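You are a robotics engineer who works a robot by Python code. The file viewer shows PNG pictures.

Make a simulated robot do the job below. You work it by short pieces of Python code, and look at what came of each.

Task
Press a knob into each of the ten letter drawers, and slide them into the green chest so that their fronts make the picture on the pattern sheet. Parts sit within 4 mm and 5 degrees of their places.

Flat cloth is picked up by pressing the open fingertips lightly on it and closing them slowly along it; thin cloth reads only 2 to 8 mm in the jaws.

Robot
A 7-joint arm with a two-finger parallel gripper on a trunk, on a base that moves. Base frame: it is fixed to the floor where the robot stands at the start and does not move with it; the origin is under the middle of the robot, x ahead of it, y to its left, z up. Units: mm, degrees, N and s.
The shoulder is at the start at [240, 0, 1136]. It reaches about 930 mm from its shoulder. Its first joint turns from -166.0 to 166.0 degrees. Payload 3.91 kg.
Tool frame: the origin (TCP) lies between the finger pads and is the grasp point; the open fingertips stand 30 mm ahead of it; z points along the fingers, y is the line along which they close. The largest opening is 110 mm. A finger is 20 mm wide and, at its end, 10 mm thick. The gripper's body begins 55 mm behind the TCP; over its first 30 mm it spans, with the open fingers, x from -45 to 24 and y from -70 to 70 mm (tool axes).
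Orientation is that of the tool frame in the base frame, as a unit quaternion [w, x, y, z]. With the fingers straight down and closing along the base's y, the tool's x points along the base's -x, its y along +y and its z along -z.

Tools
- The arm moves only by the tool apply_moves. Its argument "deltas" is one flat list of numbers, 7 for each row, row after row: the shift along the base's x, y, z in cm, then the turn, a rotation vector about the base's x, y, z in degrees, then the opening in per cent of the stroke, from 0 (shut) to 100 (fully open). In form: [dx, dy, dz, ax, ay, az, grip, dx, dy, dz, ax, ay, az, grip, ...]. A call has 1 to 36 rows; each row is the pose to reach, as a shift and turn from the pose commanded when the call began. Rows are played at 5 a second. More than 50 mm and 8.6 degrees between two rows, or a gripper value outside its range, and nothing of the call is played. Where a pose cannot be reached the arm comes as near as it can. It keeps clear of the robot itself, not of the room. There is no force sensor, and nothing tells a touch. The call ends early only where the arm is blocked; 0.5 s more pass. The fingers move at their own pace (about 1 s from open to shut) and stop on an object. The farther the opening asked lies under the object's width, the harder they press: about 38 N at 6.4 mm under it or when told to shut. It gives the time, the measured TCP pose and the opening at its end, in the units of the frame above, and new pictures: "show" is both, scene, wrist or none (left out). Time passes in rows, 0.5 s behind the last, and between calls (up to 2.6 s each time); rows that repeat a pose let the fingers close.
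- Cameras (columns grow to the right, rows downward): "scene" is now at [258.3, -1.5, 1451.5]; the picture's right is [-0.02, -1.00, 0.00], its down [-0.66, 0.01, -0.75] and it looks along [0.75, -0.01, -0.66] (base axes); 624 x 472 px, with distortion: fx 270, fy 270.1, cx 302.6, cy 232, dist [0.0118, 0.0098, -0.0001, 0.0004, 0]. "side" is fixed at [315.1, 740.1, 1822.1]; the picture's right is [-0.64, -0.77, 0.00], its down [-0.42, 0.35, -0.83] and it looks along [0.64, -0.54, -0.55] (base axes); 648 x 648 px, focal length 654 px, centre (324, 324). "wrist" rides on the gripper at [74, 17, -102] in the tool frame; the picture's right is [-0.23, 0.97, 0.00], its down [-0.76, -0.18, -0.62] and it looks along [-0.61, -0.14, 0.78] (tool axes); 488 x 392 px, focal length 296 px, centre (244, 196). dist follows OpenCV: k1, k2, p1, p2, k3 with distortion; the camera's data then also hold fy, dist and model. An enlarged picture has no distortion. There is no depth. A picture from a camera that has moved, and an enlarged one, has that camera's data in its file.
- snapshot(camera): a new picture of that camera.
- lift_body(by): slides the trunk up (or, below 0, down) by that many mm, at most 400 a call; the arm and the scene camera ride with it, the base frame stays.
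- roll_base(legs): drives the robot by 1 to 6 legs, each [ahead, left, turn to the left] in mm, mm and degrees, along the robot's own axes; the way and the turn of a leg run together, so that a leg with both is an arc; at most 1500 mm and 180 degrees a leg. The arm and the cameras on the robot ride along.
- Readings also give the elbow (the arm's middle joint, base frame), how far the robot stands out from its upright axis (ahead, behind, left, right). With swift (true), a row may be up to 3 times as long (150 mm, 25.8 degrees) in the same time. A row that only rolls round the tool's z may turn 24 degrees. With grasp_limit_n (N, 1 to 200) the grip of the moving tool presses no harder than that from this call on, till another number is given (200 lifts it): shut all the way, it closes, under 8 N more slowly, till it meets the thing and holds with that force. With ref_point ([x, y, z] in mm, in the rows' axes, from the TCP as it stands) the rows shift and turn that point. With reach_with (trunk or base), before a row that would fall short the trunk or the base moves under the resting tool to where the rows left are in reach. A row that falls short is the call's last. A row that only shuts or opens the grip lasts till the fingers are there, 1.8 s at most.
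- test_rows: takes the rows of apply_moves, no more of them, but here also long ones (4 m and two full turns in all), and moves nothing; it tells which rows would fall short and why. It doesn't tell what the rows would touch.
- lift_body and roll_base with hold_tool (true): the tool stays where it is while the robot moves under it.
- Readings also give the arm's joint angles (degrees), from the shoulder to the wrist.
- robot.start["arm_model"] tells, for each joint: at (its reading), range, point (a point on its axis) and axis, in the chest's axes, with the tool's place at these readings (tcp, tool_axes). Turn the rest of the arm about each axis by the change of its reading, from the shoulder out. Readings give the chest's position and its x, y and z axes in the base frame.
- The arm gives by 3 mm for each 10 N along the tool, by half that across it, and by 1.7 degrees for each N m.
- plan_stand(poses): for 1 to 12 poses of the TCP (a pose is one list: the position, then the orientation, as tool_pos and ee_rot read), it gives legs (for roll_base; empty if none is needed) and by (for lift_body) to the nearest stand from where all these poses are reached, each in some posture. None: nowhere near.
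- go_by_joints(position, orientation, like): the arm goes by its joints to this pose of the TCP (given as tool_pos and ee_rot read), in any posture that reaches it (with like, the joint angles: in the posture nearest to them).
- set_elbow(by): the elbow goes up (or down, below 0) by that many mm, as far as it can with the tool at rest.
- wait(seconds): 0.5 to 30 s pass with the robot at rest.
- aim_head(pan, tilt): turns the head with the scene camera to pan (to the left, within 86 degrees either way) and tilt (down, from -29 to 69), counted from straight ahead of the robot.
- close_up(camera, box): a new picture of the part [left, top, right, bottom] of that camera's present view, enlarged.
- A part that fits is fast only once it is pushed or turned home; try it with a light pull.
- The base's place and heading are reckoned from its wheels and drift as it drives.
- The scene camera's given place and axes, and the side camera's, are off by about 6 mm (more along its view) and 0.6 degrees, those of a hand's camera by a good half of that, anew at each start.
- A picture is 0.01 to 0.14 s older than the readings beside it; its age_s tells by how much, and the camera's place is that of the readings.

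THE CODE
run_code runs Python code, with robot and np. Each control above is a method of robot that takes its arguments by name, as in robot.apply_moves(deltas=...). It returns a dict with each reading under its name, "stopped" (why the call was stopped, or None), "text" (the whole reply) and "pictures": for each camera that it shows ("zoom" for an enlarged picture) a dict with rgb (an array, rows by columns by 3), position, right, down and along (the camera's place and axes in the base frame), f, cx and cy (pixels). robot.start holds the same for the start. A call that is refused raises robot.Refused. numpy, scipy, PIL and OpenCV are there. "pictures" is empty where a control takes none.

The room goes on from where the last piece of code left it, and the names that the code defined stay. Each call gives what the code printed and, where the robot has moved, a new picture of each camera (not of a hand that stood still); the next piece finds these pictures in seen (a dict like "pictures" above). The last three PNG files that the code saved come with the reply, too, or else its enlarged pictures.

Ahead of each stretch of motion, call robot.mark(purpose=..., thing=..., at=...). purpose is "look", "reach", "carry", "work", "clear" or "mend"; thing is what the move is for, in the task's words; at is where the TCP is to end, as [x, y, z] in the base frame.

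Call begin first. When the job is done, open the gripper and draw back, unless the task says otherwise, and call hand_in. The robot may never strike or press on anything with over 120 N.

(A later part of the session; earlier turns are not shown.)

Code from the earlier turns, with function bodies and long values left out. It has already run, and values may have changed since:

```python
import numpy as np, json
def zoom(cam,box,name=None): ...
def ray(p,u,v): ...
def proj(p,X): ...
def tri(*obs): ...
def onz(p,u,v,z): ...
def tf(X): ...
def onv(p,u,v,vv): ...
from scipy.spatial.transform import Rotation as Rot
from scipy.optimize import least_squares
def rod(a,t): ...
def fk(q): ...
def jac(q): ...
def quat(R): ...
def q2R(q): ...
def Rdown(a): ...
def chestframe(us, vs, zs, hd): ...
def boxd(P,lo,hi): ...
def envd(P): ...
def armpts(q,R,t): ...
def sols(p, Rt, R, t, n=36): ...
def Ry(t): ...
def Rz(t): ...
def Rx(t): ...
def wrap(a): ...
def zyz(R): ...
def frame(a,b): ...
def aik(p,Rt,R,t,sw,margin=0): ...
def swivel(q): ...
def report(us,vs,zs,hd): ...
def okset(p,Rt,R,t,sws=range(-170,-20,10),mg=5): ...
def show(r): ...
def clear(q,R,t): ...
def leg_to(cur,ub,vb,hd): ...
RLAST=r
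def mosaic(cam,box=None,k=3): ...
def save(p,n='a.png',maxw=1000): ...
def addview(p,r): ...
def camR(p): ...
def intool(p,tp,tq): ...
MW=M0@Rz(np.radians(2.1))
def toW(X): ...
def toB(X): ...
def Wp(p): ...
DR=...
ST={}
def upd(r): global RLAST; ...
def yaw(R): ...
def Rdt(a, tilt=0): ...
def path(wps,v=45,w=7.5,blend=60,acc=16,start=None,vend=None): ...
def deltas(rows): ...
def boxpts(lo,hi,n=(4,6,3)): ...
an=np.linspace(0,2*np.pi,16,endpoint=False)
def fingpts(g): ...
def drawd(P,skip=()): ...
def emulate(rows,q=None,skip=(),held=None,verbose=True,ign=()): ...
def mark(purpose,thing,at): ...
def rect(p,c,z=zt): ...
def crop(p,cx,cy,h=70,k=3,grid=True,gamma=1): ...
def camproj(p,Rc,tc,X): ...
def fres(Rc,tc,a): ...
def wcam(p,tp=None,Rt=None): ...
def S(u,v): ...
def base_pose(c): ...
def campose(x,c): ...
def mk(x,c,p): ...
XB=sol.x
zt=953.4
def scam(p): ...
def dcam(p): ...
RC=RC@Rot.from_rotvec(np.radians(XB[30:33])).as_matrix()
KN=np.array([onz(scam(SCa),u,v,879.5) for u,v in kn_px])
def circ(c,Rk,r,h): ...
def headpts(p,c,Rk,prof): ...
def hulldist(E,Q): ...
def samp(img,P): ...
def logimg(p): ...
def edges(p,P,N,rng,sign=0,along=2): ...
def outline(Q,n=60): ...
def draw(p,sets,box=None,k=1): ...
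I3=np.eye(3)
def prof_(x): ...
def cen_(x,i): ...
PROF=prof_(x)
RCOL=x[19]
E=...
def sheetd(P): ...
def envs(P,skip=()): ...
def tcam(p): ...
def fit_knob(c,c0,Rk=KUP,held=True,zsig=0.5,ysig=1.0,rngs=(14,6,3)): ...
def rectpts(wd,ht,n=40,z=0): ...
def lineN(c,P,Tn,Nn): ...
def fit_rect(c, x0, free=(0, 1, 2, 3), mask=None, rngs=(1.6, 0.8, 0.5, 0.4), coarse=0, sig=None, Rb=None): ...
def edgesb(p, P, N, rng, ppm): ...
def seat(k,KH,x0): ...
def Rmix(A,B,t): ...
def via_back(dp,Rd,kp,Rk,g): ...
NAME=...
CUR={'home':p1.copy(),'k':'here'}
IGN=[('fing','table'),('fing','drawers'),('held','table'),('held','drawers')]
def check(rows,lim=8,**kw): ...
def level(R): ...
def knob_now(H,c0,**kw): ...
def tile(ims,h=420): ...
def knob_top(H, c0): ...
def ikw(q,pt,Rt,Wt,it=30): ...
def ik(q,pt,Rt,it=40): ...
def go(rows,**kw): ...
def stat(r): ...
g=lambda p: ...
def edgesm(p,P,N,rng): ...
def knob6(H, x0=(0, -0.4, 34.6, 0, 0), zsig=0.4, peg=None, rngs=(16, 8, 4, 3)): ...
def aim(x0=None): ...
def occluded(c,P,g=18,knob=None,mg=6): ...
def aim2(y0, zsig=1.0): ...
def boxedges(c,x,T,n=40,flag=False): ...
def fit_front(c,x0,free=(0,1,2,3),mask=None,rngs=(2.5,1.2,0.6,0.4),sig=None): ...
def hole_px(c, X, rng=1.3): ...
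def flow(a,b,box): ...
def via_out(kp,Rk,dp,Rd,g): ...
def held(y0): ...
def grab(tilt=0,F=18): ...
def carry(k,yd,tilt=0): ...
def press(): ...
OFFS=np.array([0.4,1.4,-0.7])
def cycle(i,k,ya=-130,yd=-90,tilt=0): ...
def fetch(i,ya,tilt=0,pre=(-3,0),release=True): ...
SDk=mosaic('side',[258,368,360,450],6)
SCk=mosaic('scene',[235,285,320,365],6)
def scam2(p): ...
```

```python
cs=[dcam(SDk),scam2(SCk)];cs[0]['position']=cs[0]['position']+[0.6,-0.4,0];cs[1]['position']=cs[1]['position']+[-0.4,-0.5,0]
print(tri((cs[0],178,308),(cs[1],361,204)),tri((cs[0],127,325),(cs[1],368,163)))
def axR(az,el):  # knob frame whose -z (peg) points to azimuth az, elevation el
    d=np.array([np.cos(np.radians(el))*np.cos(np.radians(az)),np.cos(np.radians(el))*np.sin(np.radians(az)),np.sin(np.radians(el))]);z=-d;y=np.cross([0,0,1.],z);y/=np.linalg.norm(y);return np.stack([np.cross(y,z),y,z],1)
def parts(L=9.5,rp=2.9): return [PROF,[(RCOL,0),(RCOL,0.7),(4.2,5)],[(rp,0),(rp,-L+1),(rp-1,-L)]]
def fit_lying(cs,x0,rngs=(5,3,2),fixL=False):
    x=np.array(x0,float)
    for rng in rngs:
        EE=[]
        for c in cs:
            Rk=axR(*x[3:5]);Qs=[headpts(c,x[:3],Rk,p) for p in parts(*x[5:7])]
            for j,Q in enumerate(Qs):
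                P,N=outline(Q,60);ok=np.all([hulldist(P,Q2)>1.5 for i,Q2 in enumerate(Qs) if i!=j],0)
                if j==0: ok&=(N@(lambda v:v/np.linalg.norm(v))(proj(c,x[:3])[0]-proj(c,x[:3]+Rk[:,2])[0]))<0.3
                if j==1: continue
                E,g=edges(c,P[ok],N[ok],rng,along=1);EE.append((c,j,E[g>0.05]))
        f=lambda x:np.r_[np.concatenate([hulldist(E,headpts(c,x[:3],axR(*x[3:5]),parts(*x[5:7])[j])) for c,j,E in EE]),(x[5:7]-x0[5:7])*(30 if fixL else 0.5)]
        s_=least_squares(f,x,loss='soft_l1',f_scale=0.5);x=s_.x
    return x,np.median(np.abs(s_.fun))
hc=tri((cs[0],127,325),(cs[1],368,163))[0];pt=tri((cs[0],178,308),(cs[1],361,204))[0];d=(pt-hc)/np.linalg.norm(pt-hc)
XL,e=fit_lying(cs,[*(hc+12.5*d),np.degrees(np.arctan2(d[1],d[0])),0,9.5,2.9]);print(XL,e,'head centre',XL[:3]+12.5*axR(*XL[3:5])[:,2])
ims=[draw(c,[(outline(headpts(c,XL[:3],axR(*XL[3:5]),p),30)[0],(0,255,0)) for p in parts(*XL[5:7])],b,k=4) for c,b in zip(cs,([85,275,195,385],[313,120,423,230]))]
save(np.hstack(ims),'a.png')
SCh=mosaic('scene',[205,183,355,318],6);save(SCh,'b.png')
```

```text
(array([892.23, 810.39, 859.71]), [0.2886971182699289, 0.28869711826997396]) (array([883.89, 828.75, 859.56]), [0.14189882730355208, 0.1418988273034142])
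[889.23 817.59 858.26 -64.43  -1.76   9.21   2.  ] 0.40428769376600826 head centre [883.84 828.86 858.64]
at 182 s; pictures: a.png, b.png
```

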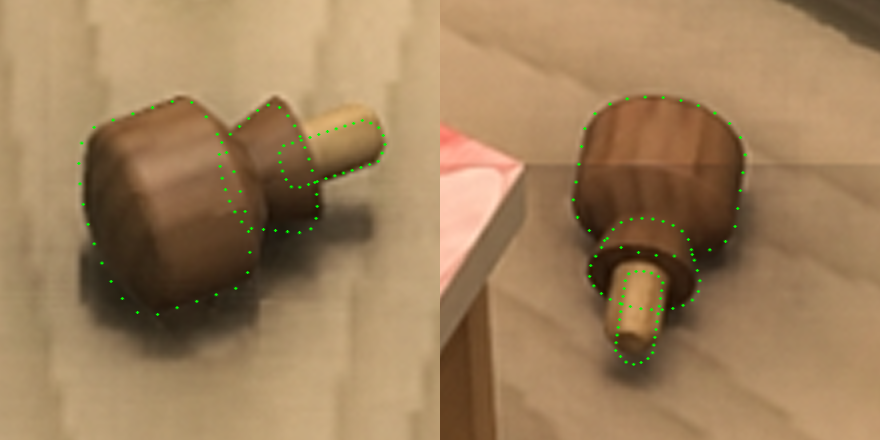

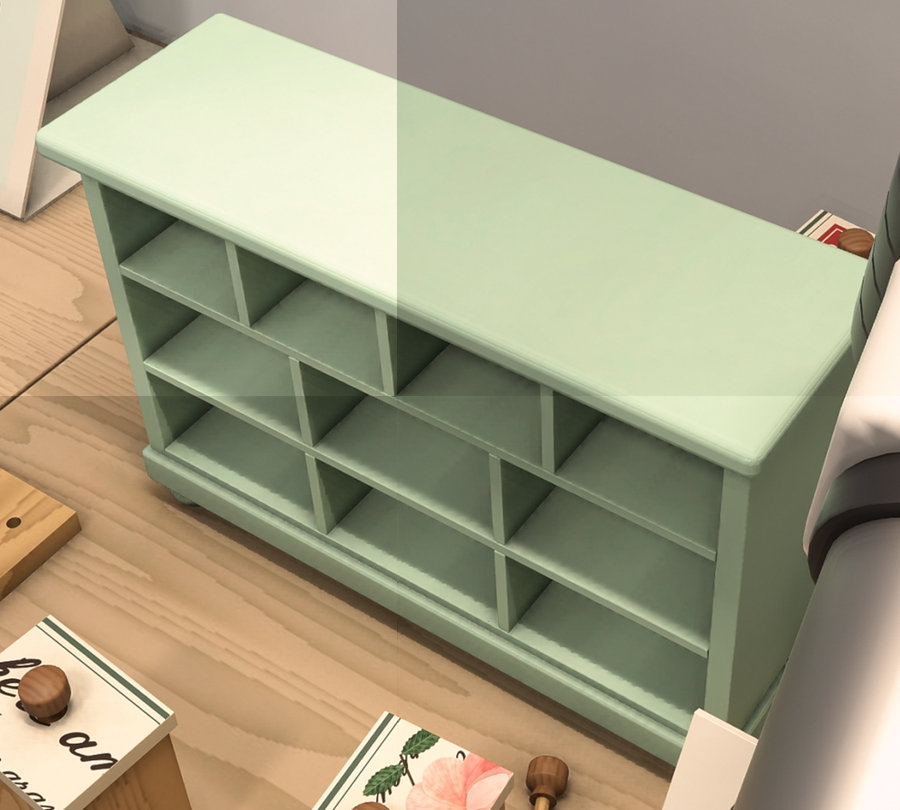

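```python
np.set_printoptions(precision=1,suppress=True,linewidth=160)
HC=np.array([883.9,828.8,859.0]);AZ=-65
def dense(lo,hi,st=9):
    n=[max(2,int((b-a)/st)+1) for a,b in zip(lo,hi)];P=boxpts(lo,hi,n);return P[(np.isclose(P,lo)|np.isclose(P,hi)).any(1)]
BODYD=np.r_[dense([-45,-70,-85],[24,70,-55]),dense([-45,-62,-122],[26,62,-85]),np.array([74,17,-102])+dense([-17,-17,-32],[17,17,2])@RC.T,dense([30,0,-140],[80,25,-120]),np.concatenate([np.stack([r_*np.cos(an),r_*np.sin(an),0*an+z_],1) for r_,z_ in [(46,-130),(46,-145),(46,-160),(52,-185),(52,-210),(52,-240)]])]
def hclear(p,R,g,skip=()):
    e=envs(BODYD@R.T+p,skip);f=envs(fingpts(g)@R.T+p,skip);o={k:float(v.min()) for k,v in e.items()}
    for k in ('chest','drawers'): o[k]=min(o[k],float(f[k].min()))
    o['tips']=float(f['table'].min());return o
res={0:[],1:[]}
for a in range(-180,180,5):
    mis=abs(wrap(2*(a-AZ)))/2
    if mis>35: continue
    for t in range(-65,66,5):
        for ro in (-15,-8,0,8,15):
            R=Rdt(a,t)@Rx(np.radians(ro));p=HC-R[:,2]*25
            low=(fingpts(26)@R.T+p)[:,2].min();p=p+[0,0,max(0,851.5-low)]
            for s_,sk in enumerate(((),('ecris',))):
                o=hclear(p,R,26,sk);m=min(v for k,v in o.items() if k!='tips')
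                if m>2: res[s_].append((round(m,1),a,t,ro,mis,round(p[2]+25*R[2,2]-HC[2],1)))
print(sorted(res[0])[::-1][:10]);print(sorted([x for x in res[1] if x[3]==0])[::-1][:25])
save(crop(SCh,548,770,30,3),'a.png')
```

```text
[]
[(10.9, 90, -60, 0, 25.0, np.float64(3.7)), (10.4, 90, -55, 0, 25.0, np.float64(3.6)), (9.9, 90, -50, 0, 25.0, np.float64(3.4)), (9.9, -90, 50, 0, 25.0, np.float64(3.4)), (9.6, 90, -45, 0, 25.0, np.float64(3.1)), (9.6, -90, 45, 0, 25.0, np.float64(3.1)), (9.3, 90, -40, 0, 25.0, np.float64(2.8)), (9.3, -90, 40, 0, 25.0, np.float64(2.8)), (9.1, 90, -35, 0, 25.0, np.float64(2.3)), (9.1, -90, 35, 0, 25.0, np.float64(2.3)), (9.0, -90, 30, 0, 25.0, np.float64(1.8)), (9.0, -90, 25, 0, 25.0, np.float64(1.3)), (8.8, 95, -60, 0, 20.0, np.float64(3.7)), (8.8, 85, -60, 0, 30.0, np.float64(3.7)), (8.3, 95, -55, 0, 20.0, np.float64(3.6)), (8.3, 85, -55, 0, 30.0, np.float64(3.6)), (7.9, 95, -50, 0, 20.0, np.float64(3.4)), (7.9, 85, -50, 0, 30.0, np.float64(3.4)), (7.9, -85, 50, 0, 20.0, np.float64(3.4)), (7.9, -95, 50, 0, 30.0, np.float64(3.4)), (7.5, 95, -45, 0, 20.0, np.float64(3.1)), (7.5, 85, -45, 0, 30.0, np.float64(3.1)), (7.5, -85, 45, 0, 20.0, np.float64(3.1)), (7.5, -95, 45, 0, 30.0, np.float64(3.1)), (7.2, 95, -40, 0, 20.0, np.float64(2.8))]
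at 182 s; pictures: a.png
```

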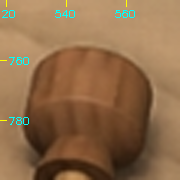

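```python
def mn(o): k=min((k for k in o if k!='tips'),key=o.get);return k,round(o[k])
def arm_ok(p,R,sws=(-100,-90,-80,-70,-60),cR=None,ct=None):
    cR=ST['cR'] if cR is None else cR;ct=ST['ct'] if ct is None else ct;o=[]
    for sw in sws:
        for q in aik(p,R,cR,ct,sw):
            if q[1]>0 and q[5]<0: o.append((sw,np.round(q).astype(int).tolist(),round(clear(q,cR,ct)[1])))
    return o
E0=DR['ecris'][0].copy()
for a,t in((0,0),(-5,0),(-10,0),(-15,0),(-10,4)):
    R=Rdt(a,t);p=E0+[0,0,5]-30*R[:,2];R2=Rdt(a-93,t);p2=np.array([738,786,zt+5])-30*R2[:,2]
    print(a,t,mn(hclear(p,R,34,('ecris',))),mn(hclear(p2,R2,34,('ecris',))))
print(arm_ok(E0+[0,0,35],Rdt(-5),(-90,-80)),arm_ok([738,786,988],Rdt(-98),(-90,)))
for place,up in(((738,786),-89.5),((845,640),3.5),((835,640),3.5)):
    DR['ecris'][0]=np.r_[place,zt];DR['ecris'][1]=up;best=[]
    for a in range(-95,-60,5):
        for t in range(20,50,5):
            R=Rdt(a,t);p=HC-R[:,2]*25;p=p+[0,0,max(0,851.5-(fingpts(24)@R.T+p)[:,2].min())];best.append((mn(hclear(p,R,24))[1],a,t))
    print(place,sorted(best)[::-1][:12])
    for sp in((635,612),(650,605),(625,625)):
        for a in(-60,-70,-80):
            o=[]
            for t in(30,-45):
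                R=Rdt(a,t);p=np.r_[sp,861]-R[:,2]*25;o.append(mn(hclear(p,R,24)))
            if min(x[1] for x in o)>10: print('   regrasp',sp,a,o)
DR['ecris'][0]=E0.copy();DR['ecris'][1]=3.5
for a,t,c_ in((-80,30,HC),(-70,30,[640,610,861]),(-70,-45,[640,610,861])):
    R=Rdt(a,t);print(a,t,arm_ok(c_-R[:,2]*25,R,(-90,-70)))
print(arm_ok([835,640,988],Rdt(-130)))
save(crop(SCh,548,770,10,3),'a.png')
```

```text
0 0 ('sheet', 14) ('chest', 14)
-5 0 ('sheet', 20) ('chest', 9)
-10 0 ('sheet', 27) ('chest', 3)
-15 0 ('sheet', 33) ('chest', 0)
-10 4 ('sheet', 19) ('chest', 9)
[(-90, [-80, 92, 84, 137, -96, -92, -109], 47), (-80, [-81, 102, 88, 137, -100, -83, -108], 45)] [(-90, [-73, 93, 86, 109, -94, -93, 5], 61)]
(738, 786) [(10, -90, 45), (9, -90, 40), (9, -90, 35), (9, -90, 30), (9, -90, 25), (8, -85, 45), (8, -95, 45), (7, -85, 40), (7, -85, 35), (7, -85, 30), (7, -85, 25), (7, -95, 40)]
   regrasp (635, 612) -60 [('drawers', 32), ('drawers', 27)]
   regrasp (635, 612) -70 [('drawers', 42), ('drawers', 15)]
   regrasp (650, 605) -60 [('drawers', 37), ('drawers', 12)]
   regrasp (625, 625) -60 [('drawers', 24), ('table', 36)]
   regrasp (625, 625) -70 [('drawers', 31), ('chest', 24)]
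(845, 640) [(4, -75, 40), (4, -75, 35), (3, -75, 45), (3, -75, 30), (2, -70, 40), (2, -70, 35), (1, -65, 45), (1, -65, 40), (1, -70, 45), (0, -65, 35), (0, -65, 30), (0, -65, 25)]
   regrasp (635, 612) -60 [('drawers', 32), ('drawers', 27)]
   regrasp (635, 612) -70 [('drawers', 42), ('drawers', 15)]
   regrasp (650, 605) -60 [('drawers', 37), ('drawers', 12)]
   regrasp (625, 625) -60 [('drawers', 24), ('table', 36)]
   regrasp (625, 625) -70 [('drawers', 31), ('chest', 24)]
(835, 640) [(6, -80, 45), (5, -80, 40), (5, -80, 35), (5, -80, 30), (4, -75, 40), (4, -75, 35), (3, -75, 45), (3, -75, 30), (2, -70, 45), (2, -70, 40), (2, -70, 35), (1, -65, 45)]
   regrasp (635, 612) -60 [('drawers', 32), ('drawers', 27)]
   regrasp (635, 612) -70 [('drawers', 42), ('drawers', 15)]
   regrasp (650, 605) -60 [('drawers', 37), ('drawers', 12)]
   regrasp (625, 625) -60 [('drawers', 24), ('table', 36)]
   regrasp (625, 625) -70 [('drawers', 31), ('chest', 24)]
-80 30 [(-90, [-80, 84, 107, 139, -53, -61, -44], 48), (-70, [-73, 101, 114, 139, -51, -46, -58], 60)]
-70 30 [(-90, [-114, 83, 101, 116, -86, -54, 12], -42), (-70, [-109, 100, 112, 116, -97, -37, 13], -28)]
-70 -45 [(-70, [-65, 92, 113, 77, -95, -113, 4], 68)]
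[(-100, [-97, 83, 80, 140, -93, -102, 31], 8), (-90, [-98, 92, 84, 140, -96, -92, 32], 5), (-80, [-99, 102, 87, 140, -100, -83, 33], 4), (-70, [-99, 111, 91, 140, -104, -74, 35], 3), (-60, [-99, 120, 94, 140, -108, -65, 38], -17)]
at 182 s; pictures: a.png
```

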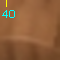

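```python
def release(pre=(-3,0)):
    h,R=CUR['home'],ST['cRot'];mark('clear','let go of the knob in the '+NAME[CUR['k']],h)
    upd(robot.apply_moves(deltas=deltas([(h+[0,0,z],R,0) for z in pre]+[(h,R,34)])));ST['cp'],ST['cg']=h.copy(),34
def see_front(k,g=37,rngs=(4,2.5,1.2,0.6,0.4),sig=[9,9,1,3,1,1,1]):
    H=addview(mosaic('wrist',[70,0,420,260],3),RLAST);R=ST['cRot'];c=wcam(H,ST['cp'],R);kt=R.T@(DR[k][0]-ST['cp'])
    x,e,sets,cnt=fit_front(c,[*DR[k][0],DR[k][1],DR[k][2],57,8.3],mask=lambda a:occluded(H,a,g=g,knob=kt),rngs=rngs,sig=sig)
    sets.append((outline(headpts(c,x[:3],I3,PROF),30)[0],(0,0,255)))
    print(' front',x[:4],'res',round(e,3),cnt,'in tool',R.T@(x[:3]-ST['cp']));CUR.update(x=x,k=k,img=draw(H,sets));return x,e
release()
R_=ST['cRot'];Re=Rdt(-130);pe=DR['ecris'][0]+[0,0,34]+Re@[0,0.4,0]
rows=path([(np.r_[ST['cp'][:2]+[0,-8],1100],R_,34,60),([1010,900,1182],Rdt(-122),34,130),(np.r_[pe[:2]+[-6,15],1185],Re,34,60),(pe+[0,0,60],Re,34,30),(pe,Re,34)],vend=7)
check(rows,ign=IGN)
mark('mend',"shift the 'chez votre' drawer, to reach the fallen knob",pe);go(rows)
see_front('ecris');tile([CUR['img']],480)
```

```text
plan 24 rows, end sw -97 {('arm', 'sheet'): 27}
t 188.6 p [882.2 722.2 985.5] err [ 0.9  0.  -1.9] [ 0.1 -0.1  0.1] g 37.3 q [-81  97  86 138 -98 -88  17] sw -85 elbow z 1199 trunk 13.0  
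 front [881.6 721.2 952.4   3.7] res 0.023 [13 40  7 40] in tool [ 0.5 -0.9 35. ]
at 189 s; pictures: scene, wrist, side, a.png
```

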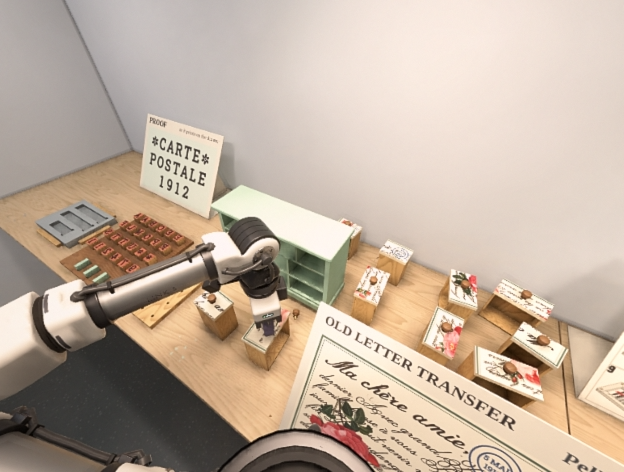

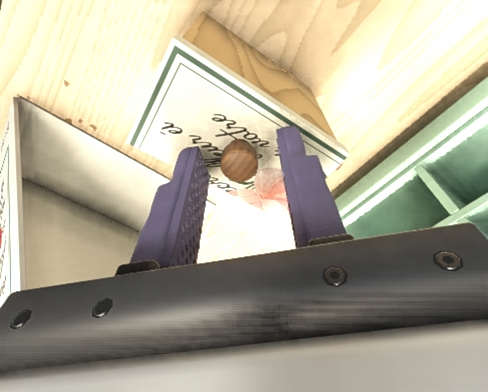

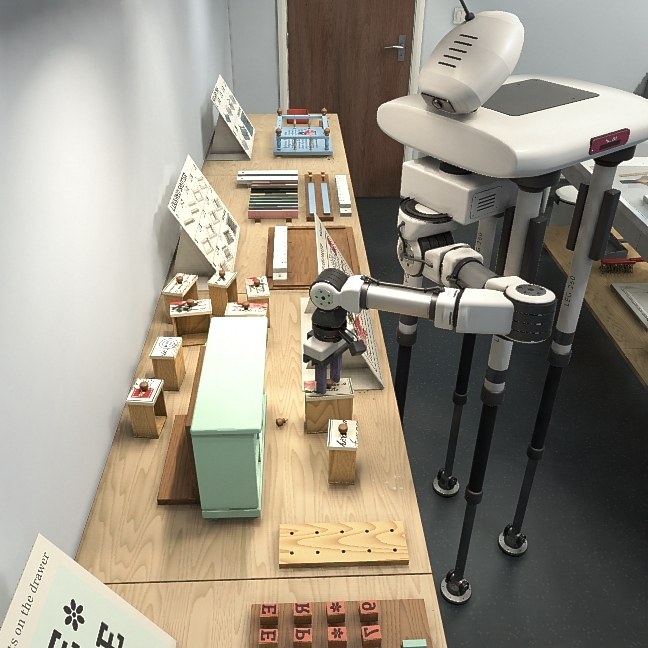

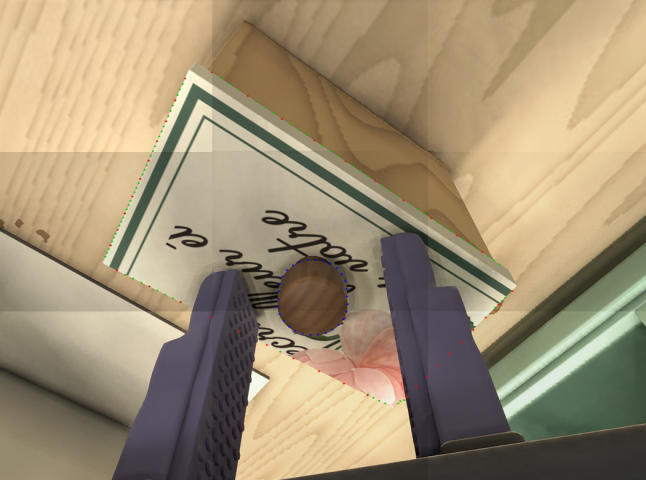

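```python
def dpts(wd): return boxpts([-28.5,-wd/2,0],[28.5,wd/2,-103.4],(3,5,6))
x=CUR['x'];R_=ST['cRot'];pg=x[:3]-R_@[0.3,-0.4,33.8]
mark('mend',"shift the 'chez votre' drawer, to reach the fallen knob",pg)
go([(pg,R_,26),(pg,R_,0)],grasp_limit_n=200)
go([(pg+[0,0,z],R_,0) for z in (3,9,15)])
DR['ecris'][0]=x[:3]+[0,0,15];x1,e=see_front('ecris',g=18,sig=None,rngs=(2.5,1.2,0.6,0.4));a=CUR['img']
it=R_.T@(x1[:3]-ST['cp']);assert abs(it[2]-33.8)<2 and e<0.08
HELD=(dpts(101)@Rz(np.radians(x1[3])).T)@R_+it
pp=np.array([655,740,952.6])-R_@it
rows=path([(np.r_[pg[:2],1135],R_,0,45),(np.r_[pp[:2],1135],R_,0,45),(pp,R_,0)],v=35,acc=12,vend=6)
check([(p,R,15) for p,R,g in rows],skip=('ecris',),held=HELD,ign=[('held','table')])
mark('mend',"shift the 'chez votre' drawer, to reach the fallen knob",pp);go(rows)
DR['ecris'][0]=np.array([655,740,952.6]);x2,e=see_front('ecris',g=18,sig=None,rngs=(2.5,1.2,0.6,0.4));tile([a,CUR['img']],400)
```

```text
t 189.5 p [881.4 721.9 985.1] err [-0.1  0.2 -1.1] [ 0.1 -0.1  0.1] g 16.2 q [-81  97  86 138 -98 -88  17] sw -85 elbow z 1201 trunk 13.0  
t 190.4 p [ 881.   721.2 1001. ] err [-0.5 -0.5 -0.2] [ 0.2 -0.   0.1] g 16.2 q [ -81   97   83  137 -100  -89   17] sw -85 elbow z 1206 trunk 13.0  
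 front [882.  721.7 968.2   3.9] res 0.03 [10 40 12 40] in tool [-0.3 -0.4 33.1]
 plan 18 rows, end sw -89 {('held', 'drawers'): 17}
t 194.3 p [653.7 740.7 985. ] err [-0.8  0.8 -0.7] [ 0.1 -0.1  0.1] g 16.2 q [-78  95  88  99 -95 -91  52] sw -87 elbow z 1183 trunk 13.0  
 front [655.  739.9 952.8   3.9] res 0.031 [12 40 19 40] in tool [-0.3 -0.4 32.9]
at 194 s; pictures: scene, wrist, side, a.png
```

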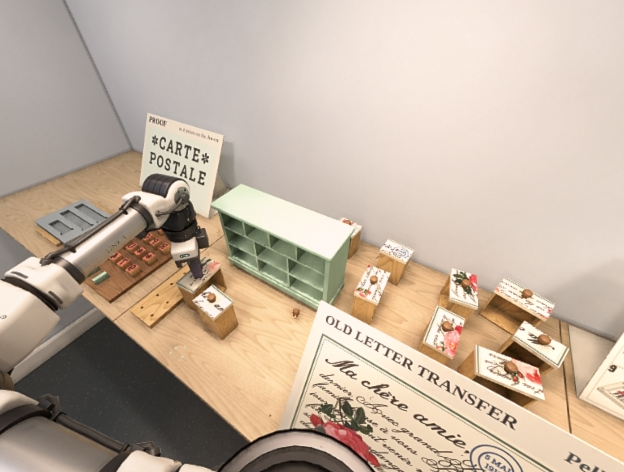

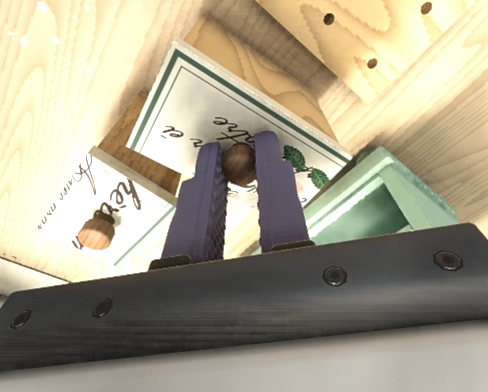

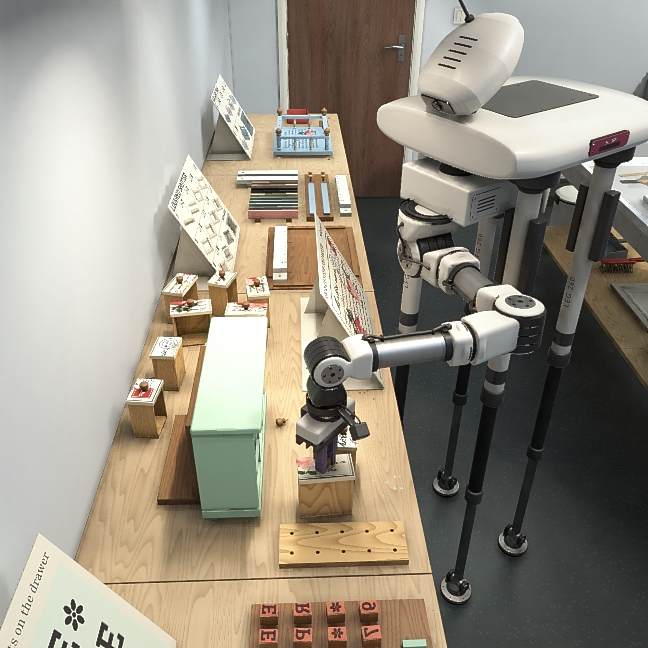

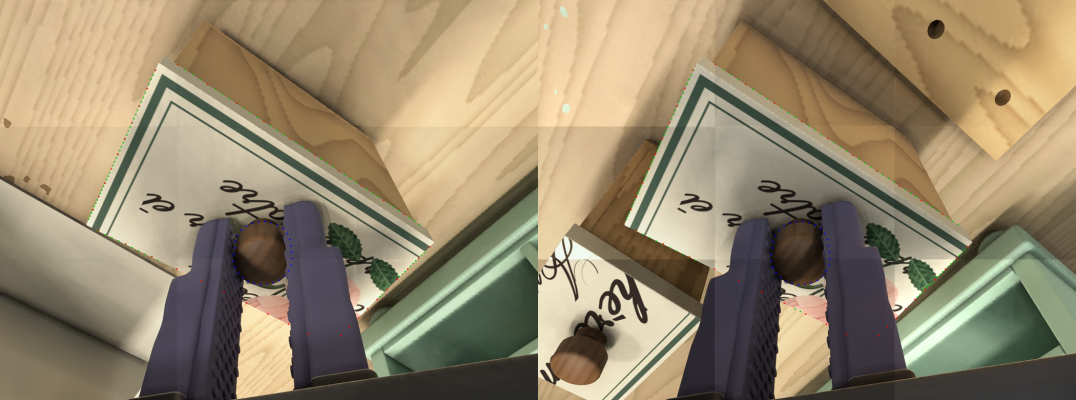

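```python
DR['ecris'][0]=np.array([655,739.9,953.2]);DR['ecris'][1]=3.9
h=ST['cp']-[0,0,0.4];CUR['home']=h;release(pre=(0,))
Rk=Rdt(-83,32);HT=np.array([1.5,-0.4,26.3]);pk=HC-Rk@HT;pre=pk-Rk[:,2]*28
print(hclear(pk,Rk,28))
R_=ST['cRot']
rows=path([(h+[0,0,75],R_,30,45),([830,740,1050],Rdt(-100,14),28,70),(pk-Rk[:,2]*90,Rk,28,40),(pre,Rk,28)],vend=8)
qs,w=emulate(rows+[(pk,Rk,28)]);check(rows,ign=IGN)
mark('mend','fallen knob',pre);go(rows)
Hh=addview(mosaic('wrist',[150,60,340,230],4),RLAST);c=wcam(Hh,ST['cp'],Rk)
XL[5:7]=[8,2.9];XL[:3]=HC-12.5*axR(-65,0)[:,2];XL[3:5]=[-65,0]
save(draw(c,[(outline(headpts(c,XL[:3],axR(*XL[3:5]),p),30)[0],(0,255,0)) for p in parts(*XL[5:7])]),'a.png')
```

```text
{'sheet': 46.16095462973112, 'chest': 5.527320853370611, 'table': 60.788996106271725, 'wall': 342.3389002824605, 'louvre': 530.7398897897206, 'drawers': 43.52694686852458, 'tips': 1.3579082982390673}
16 rows, ik err 0.0 end q [-81.1  85.7 107.2 139.1 -53.7 -56.3 -40.8] swivel -88 -88 
 min [ -91.5   85.7   77.1   98.4 -104.   -96.5  -40.8] max [-77.7  97.4 107.2 146.1 -53.7 -56.3  52.3] 
 near: {('hand', 'sheet'): (38, 11), ('hand', 'chest'): (15, 15), ('hand', 'drawers'): (42, 12), ('fing', 'chest'): (6, 15), ('fing', 'table'): (1, 15), ('fing', 'drawers'): (10, 1), ('arm', 'self'): (21, 9)}
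 plan 15 rows, end sw -88 {('fing', 'chest'): 20, ('arm', 'self'): 21}
t 198.5 p [886.4 801.7 904.2] err [-0.4  0.3 -1.6] [0.1 0.  0.3] g 31.1 q [-85  82 101 142 -58 -63 -36] sw -94 elbow z 1087 trunk 13.0
at 199 s; pictures: scene, wrist, side, a.png
```

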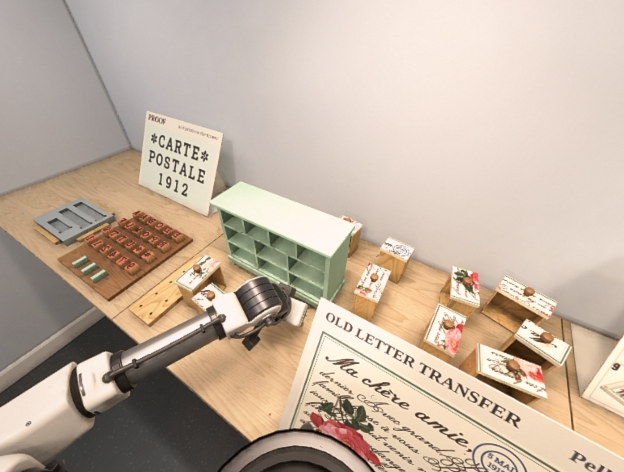

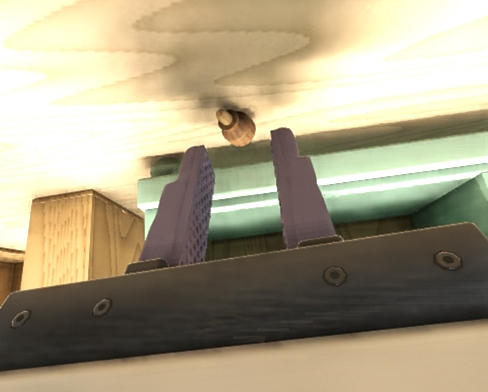

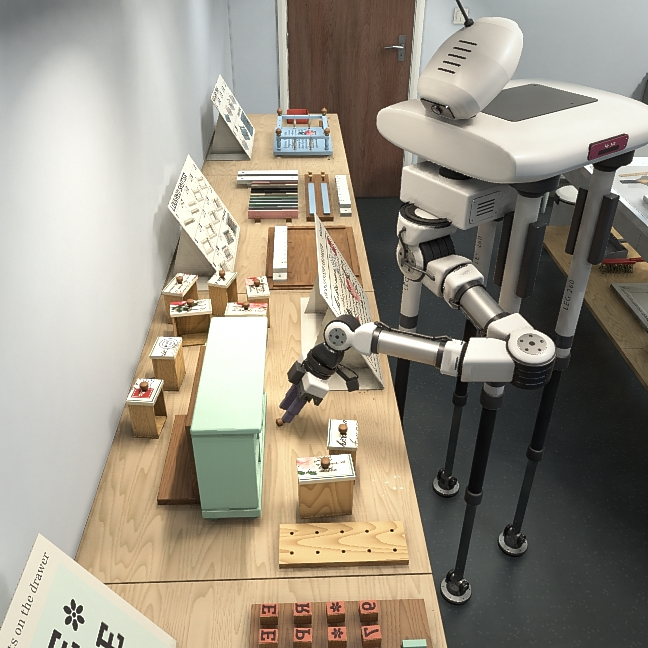

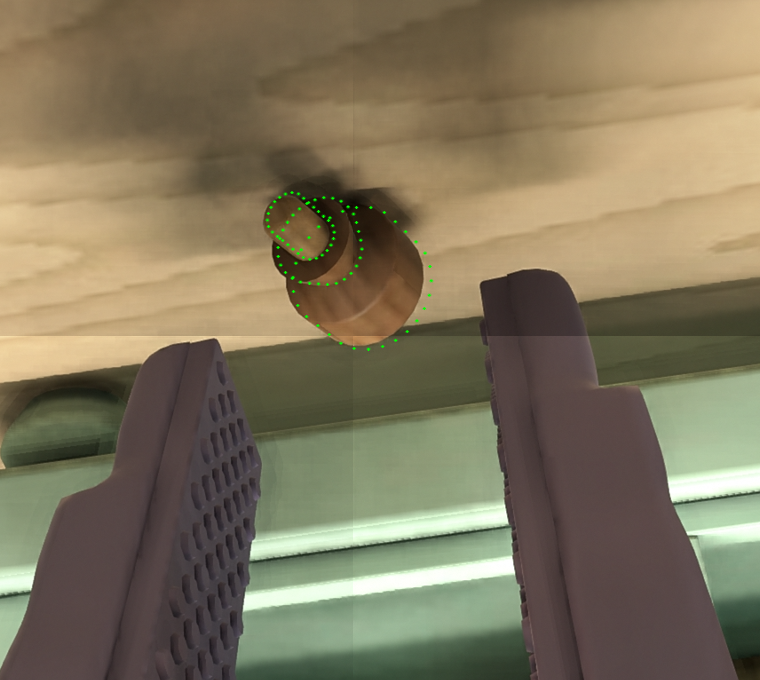

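```python
print('chest z',ST['ct'])
logimg(Hh);c=wcam(Hh,ST['cp'],Rk)
def f(y):
    return np.r_[hulldist(E,headpts(c,y,axR(-65,0),PROF)),(y[2]-859)/0.3]
y=XL[:3].copy()
for rng in (10,5,3):
    Q=headpts(c,y,axR(-65,0),PROF);P,N=outline(Q,60);ok=(N[:,1]>-0.35);E,g=edges(c,P[ok],N[ok],rng);y=least_squares(f,y,loss='soft_l1').x
HC2=y+12.5*axR(-65,0)[:,2];print(HC2)
pk=np.r_[HC2[:2],859.2]-Rk@HT
mark('mend','fallen knob',pk)
go(path([(pk,Rk,28)],v=14,acc=8,vend=4))
H_a=addview(mosaic('wrist',[190,105,300,205],4),RLAST)
go([(pk,Rk,0)],grasp_limit_n=12)
H_b=addview(mosaic('wrist',[190,105,300,205],4),RLAST);SDh=mosaic('side',[255,390,315,445],6)
tile([H_a['rgb'],H_b['rgb'],SDh['rgb']],400)
```

```text
chest z [1166.5  409.5 1144.5]
[884.9 828.9 858.2]
t 200.0 p [886.2 817.2 883.4] err [0.1 0.9 1.1] [-0.   0.1  0.1] g 31.1 q [-83  80 104 140 -54 -62 -36] sw -95 elbow z 1070 trunk 23.0  
t 201.4 p [886.2 817.4 883.3] err [0.2 1.1 1. ] [ 0.  -0.1  0.1] g 18.1 q [-83  80 104 140 -54 -62 -36] sw -95 elbow z 1070 trunk 23.0
at 201 s; pictures: scene, wrist, side, a.png
```

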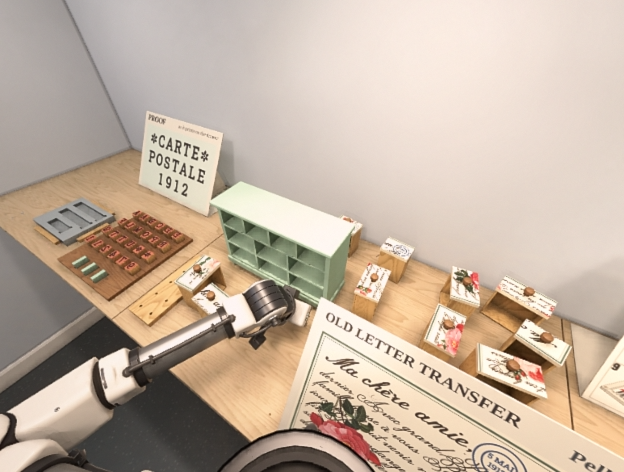

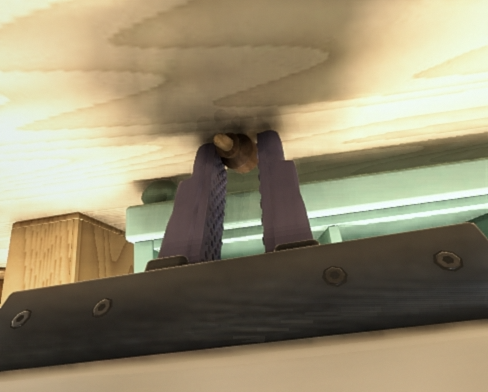

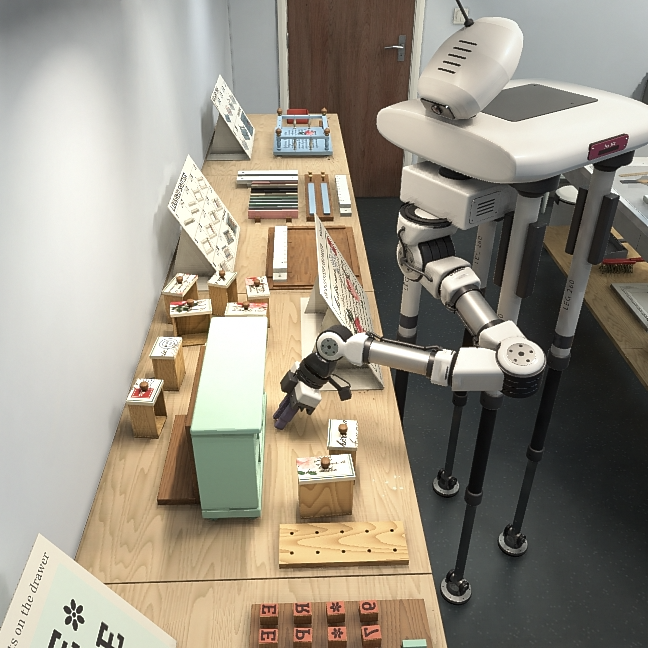

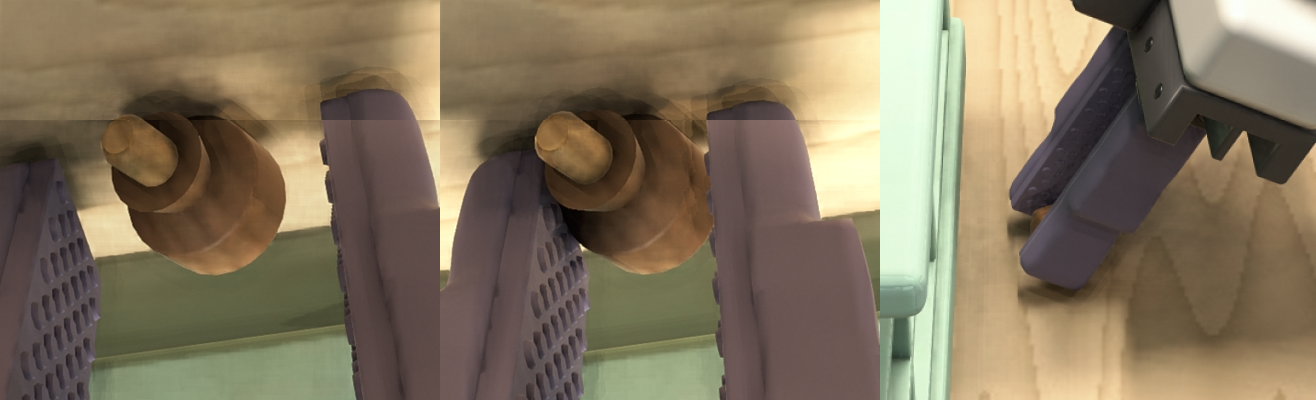

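```python
CT=1085.3
for sp in ((880,905),(800,905)):
  for az in (-30,-10,10,30):
    c_=np.r_[sp,CT+9];R1=Rdt(az-18,32);R2=Rdt(az,-45)
    print(sp,az,arm_ok(c_-R1@HT,R1,(-90,-75)),'|',arm_ok(c_-R2[:,2]*25,R2,(-90,-75)))
for a in (-70,-55,-40):
    R3=Rdt(a,45);p3=DR['ie'][0]+[0,0,12.5]-R3[:,2]*25;print(a,mn(hclear(p3,R3,15,('ie',))),arm_ok(p3,R3,(-90,-75)))
save(crop(SCh,548,770,10,3),'a.png')
```

```text
(880, 905) -30 [(-90, [-57, 100, 70, 127, -79, -94, -78], 73), (-75, [-61, 113, 75, 127, -85, -81, -80], 37)] | [(-75, [-39, 107, 96, 71, -148, -113, -65], 81)]
(880, 905) -10 [(-90, [-49, 100, 71, 123, -77, -107, -98], 77), (-75, [-53, 113, 77, 123, -84, -94, -101], 51)] | [(-90, [-48, 98, 83, 79, -143, -104, -88], 78), (-75, [-49, 108, 95, 79, -152, -99, -80], 74)]
(880, 905) 10 [(-75, [-46, 113, 80, 117, -87, -105, -119], 59)] | [(-90, [-58, 98, 82, 90, -142, -89, -103], 72), (-75, [-58, 109, 92, 90, -154, -83, -94], 61)]
(880, 905) 30 [(-75, [-39, 112, 83, 109, -91, -113, -135], 66)] | [(-90, [-66, 98, 80, 101, -138, -74, -120], 67), (-75, [-67, 110, 89, 101, -151, -67, -110], 40)]
(800, 905) -30 [(-90, [-64, 100, 72, 120, -78, -87, -66], 68), (-75, [-67, 113, 79, 120, -86, -74, -68], 24)] | []
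(800, 905) -10 [(-90, [-57, 100, 73, 117, -75, -100, -86], 73), (-75, [-60, 113, 80, 117, -83, -87, -89], 41)] | [(-90, [-45, 98, 85, 62, -139, -114, -77], 80), (-75, [-44, 106, 98, 62, -150, -110, -71], 79)]
(800, 905) 10 [(-90, [-50, 100, 75, 112, -74, -111, -105], 77), (-75, [-52, 112, 82, 112, -83, -99, -107], 54)] | [(-90, [-55, 98, 84, 74, -142, -98, -93], 74), (-75, [-55, 107, 96, 74, -153, -94, -86], 71)]
(800, 905) 30 [(-75, [-46, 112, 85, 104, -86, -108, -124], 62)] | [(-90, [-64, 98, 82, 87, -140, -82, -110], 68), (-75, [-65, 109, 93, 87, -153, -76, -102], 51)]
-70 ('drawers', 26) [(-90, [-26, 89, 92, 116, -44, -80, -81], 87), (-75, [-25, 102, 100, 116, -50, -71, -90], 87)]
-55 ('drawers', 44) [(-90, [-19, 89, 92, 112, -43, -92, -94], 89), (-75, [-18, 101, 100, 112, -52, -83, -102], 88)]
-40 ('drawers', 35) [(-90, [-12, 89, 91, 106, -45, -103, -105], 90), (-75, [-11, 101, 101, 106, -56, -94, -113], 89)]
at 201 s; pictures: a.png
```

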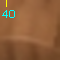

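```python
def fit_free(c,x0,rngs=(12,6,3),g=18,prior=None):
    # x = shoulder xyz, azimuth, elevation of the peg, in the camera's frame; fingers masked out
    x=np.array(x0,float);k=c['f']/1480;PR=parts(8,2.95)
    for rng in rngs:
        Rk=axR(*x[3:5]);Qs=[headpts(c,x[:3],Rk,p) for p in PR];EE=[];dep=[np.linalg.norm(x[:3]+Rk[:,2]*h-c['position']) for h in(12.5,2,-4)]
        for j,Q in enumerate(Qs):
            P,N=outline(Q,70);ok=np.all([hulldist(P,Q2)>3*k for i,Q2 in enumerate(Qs) if i!=j],0)
            if j<2: ok&=np.abs(N[:,0])<0.85
            if j==1: ok&=(N@(proj(c,x[:3])[0]-proj(c,x[:3]+Rk[:,2])[0]))>0
            if ok.any():
                E,gg=edges(c,P[ok],N[ok],rng*k+1,along=1);EE.append((j,E[gg>0.05]))
        def f(x):
            r=np.concatenate([hulldist(E,headpts(c,x[:3],axR(*x[3:5]),PR[j])) for j,E in EE])/k;sc=max(0.7,rng/5);r=np.sign(r)*sc*np.sqrt(np.log1p((r/sc)**2))
            return np.r_[r,(x-x0)/np.array([3,3,3,10,10] if prior is None else prior)]
        s_=least_squares(f,x);x=s_.x
    return x,float(np.median(np.abs(s_.fun))),[(E,(0,255,0)) for j,E in EE]+[(outline(headpts(c,x[:3],axR(*x[3:5]),p),24)[0],(255,0,0)) for p in PR]
def look_knob(x0,box=[190,105,300,205],**kw):
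    H=addview(mosaic('wrist',box,4),RLAST);logimg(H);c=wcam(H,ST['cp'],ST['cRot']);x,e,sets=fit_free(c,x0,**kw);hc=x[:3]+12.5*axR(*x[3:5])[:,2]
    print(' knob',x,'res',round(e,2),'head',hc,'head in tool',ST['cRot'].T@(hc-ST['cp']));return x,hc,draw(H,sets)
x0=np.r_[HC2-12.5*axR(-65,0)[:,2],-65,0];xa,hc,ia=look_knob(x0)
p_=pk-Rk[:,2]*22+[0,-4,0]
mark('mend','fallen knob to the top of the chest, to take it anew',p_)
go(path([(pk+[0,-1.5,4],Rk,0,3),(p_,Rk,0)],v=12,acc=5))
xb,hc,ib=look_knob(xa+np.r_[p_-pk,0,0]);HIN=Rk.T@(hc-ST['cp']);assert ST['g']>14
up=min(22,RLAST['trunk travel left (down, up)'][1]-1)
r=robot.lift_body(by=up);ST['cp']=ST['cp']+[0,0,up];stat(r);print(ST['ct']);tile([ia,ib],400)
```

```text
knob [889.6 817.  859.3 -66.9   3.2] res 0.36 head [884.7 828.5 858.6] head in tool [ 2.2 -0.1 26.6]
t 202.8 p [887.1 800.  900.2] err [-0.4 -0.8 -0.8] [-0.   0.1  0.1] g 18.1 q [-86  81 101 142 -58 -63 -36] sw -95 elbow z 1082 trunk 23.0  
 knob [891.  801.5 878.  -67.3   3.5] res 0.19 head [886.2 813.  877.2] head in tool [ 2.1 -0.2 26.7]
t 203.7 p [887.6 801.4 922.3] err [ 0.1  0.7 -0.7] [ 0.  -0.1  0.1] g 18.1 q [-86  82 102 142 -58 -63 -36] sw -94 elbow z 1106 trunk 1.0  
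[1167.4  409.8 1166. ]
at 204 s; pictures: scene, wrist, side, a.png
```

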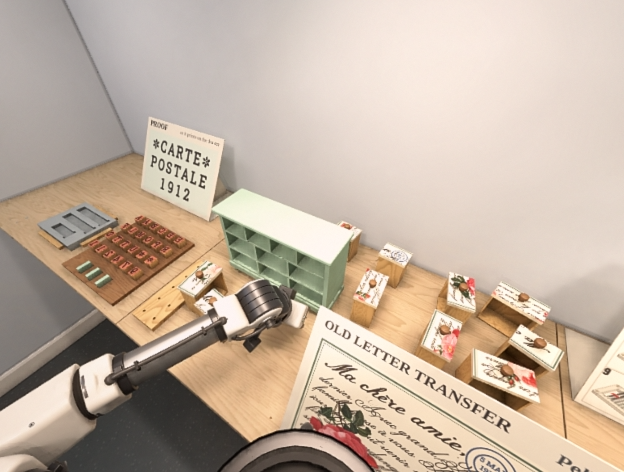

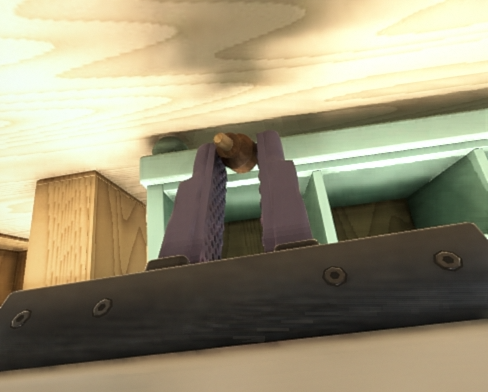

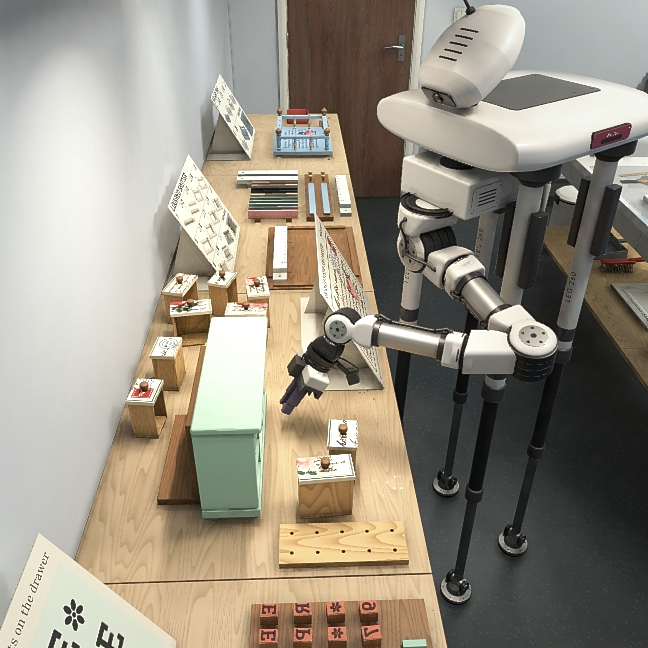

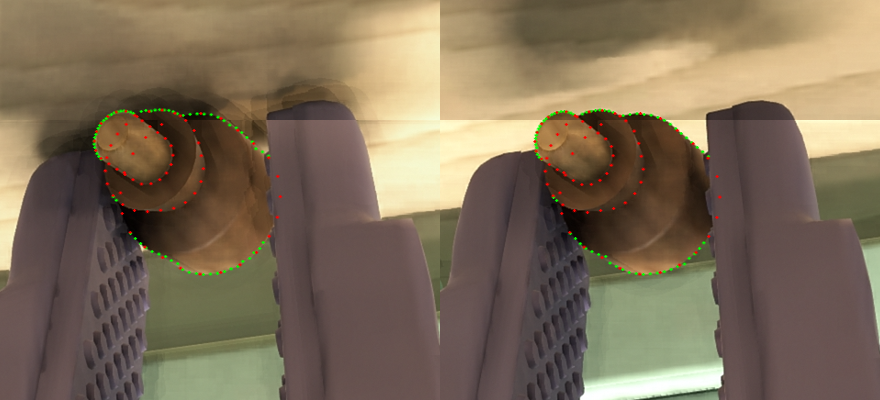

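```python
R1=Rdt(-16,32);SP=np.array([865,905,CT+9]);p_=SP-R1@HIN
rows=path([([868,808,1020],Rk,0,60),([860,815,1150],Rdt(-62,32),0,60),(p_+[0,0,34],R1,0,22),(p_+[0,0,4],R1,0)],v=36,w=6,acc=10,vend=6)
emulate([(p,R,16) for p,R,g in rows]);check([(p,R,16) for p,R,g in rows],lim=3)
mark('mend','fallen knob to the top of the chest, to take it anew',p_);go(rows)
x0=np.r_[SP+[0,0,4]-12.5*axR(0,0)[:,2],0,3];xa,hc,ia=look_knob(x0)
SDh=mosaic('side',[205,300,275,375],6);uv=proj(scam2(seen['scene']),SP)[0];SCh2=mosaic('scene',[int(uv[0])-35,int(uv[1])-35,int(uv[0])+35,int(uv[1])+35],6)
tile([ia,SDh['rgb'],SCh2['rgb']],400)
```

```text
20 rows, ik err 0.0 end q [ -47.5  100.8   75.3  120.1  -76.3 -109.3 -108.5] swivel -94 -88 
 min [ -85.7   82.    63.1  119.1  -83.9 -110.9 -108.5] max [-47.3 101.7 100.4 142.4 -59.1 -63.  -33.6] 
 near: {('hand', 'chest'): (22, 4), ('hand', 'drawers'): (44, 0), ('fing', 'chest'): (5, 19), ('arm', 'self'): (34, 0)}
 plan 20 rows, end sw -88 {('hand', 'chest'): 22, ('fing', 'chest'): 5}
t 207.9 p [ 877.   901.  1121.5] err [ 0.2 -0.4 -0.6] [ 0.  -0.  -0.1] g 16.6 q [ -50  113   82  120  -84  -96 -111] sw -73 elbow z 1314 trunk 1.0  
 knob [ 881.2  902.7 1099.9   -4.2    0.8] res 0.62 head [ 868.7  903.7 1099.7] head in tool [ 4.8  0.  23.4]
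at 208 s; pictures: scene, wrist, side, a.png
```

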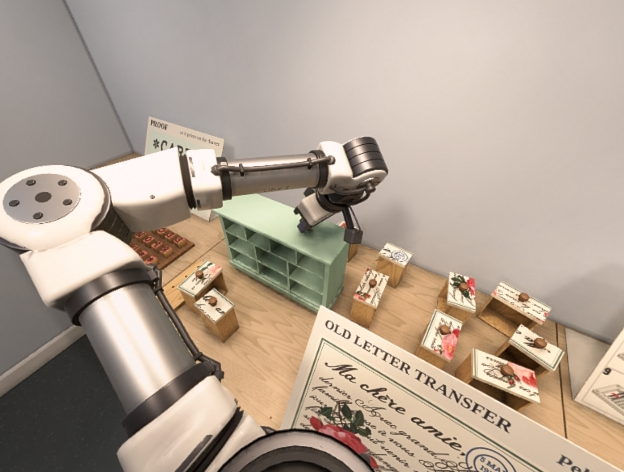

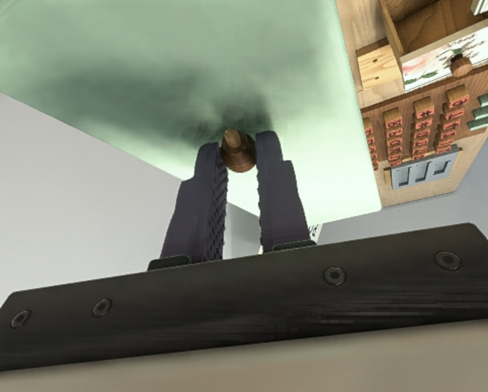

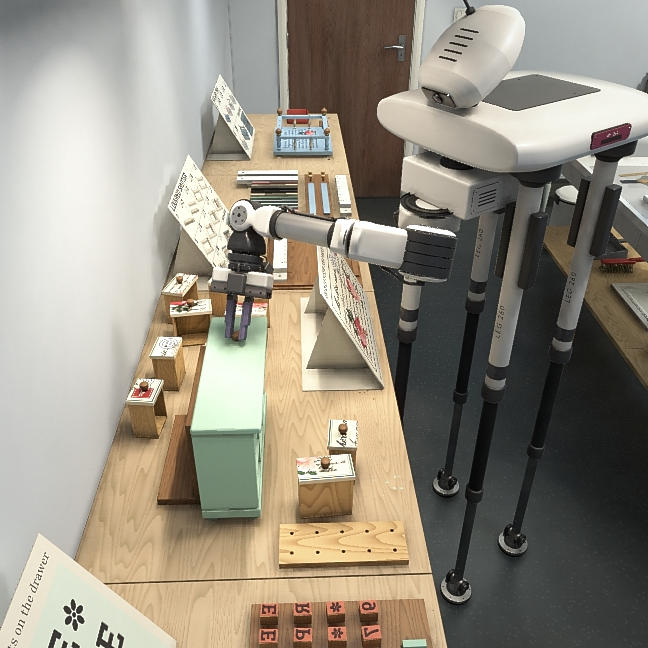

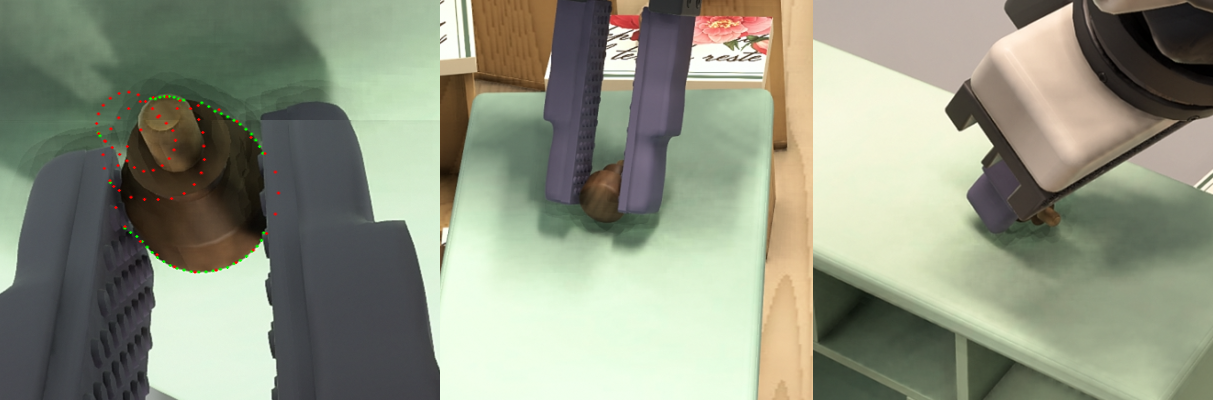

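```python
xa,hc,ia=look_knob(np.r_[SP+[0,0,4]-12.5*axR(-16,-4)[:,2],-16,-4]);HIN=R1.T@(hc-ST['cp'])
R1b=Rdt(-3,32+np.clip(xa[4],-8,8));p_=SP+[0,0,0.2]-R1b@HIN;print('tips',(fingpts(16)@R1b.T+p_)[:,2].min()-CT)
mark('mend','lay the fallen knob on the chest, to take it anew',p_)
rows=path([(p_+[0,0,2],R1b,0,1),(p_,R1b,0)],v=10,w=5,acc=5,vend=2);go(rows)
xb,hc,ib=look_knob(np.r_[SP-12.5*axR(-3,0)[:,2],-3,0])
SDh=mosaic('side',[215,315,265,360],6);tile([ia,ib,SDh['rgb']],400)
```

```text
knob [ 875.7  902.5 1096.5  -15.    -2.8] res 0.32 head [ 863.7  905.7 1097.1] head in tool [ 1.5 -0.6 28.5]
tips 3.707727504389368
t 209.7 p [ 876.5  904.  1119.8] err [-1.   0.2 -0.3] [0.2 0.2 0.2] g 16.6 q [ -46  114   84  115  -89 -101 -121] sw -72 elbow z 1313 trunk 1.0  
 knob [ 876.9  904.6 1094.1   -2.2   -0.4] res 0.39 head [ 864.4  905.1 1094.2] head in tool [ 1.1 -0.7 29. ]
at 210 s; pictures: scene, wrist, side, a.png
```

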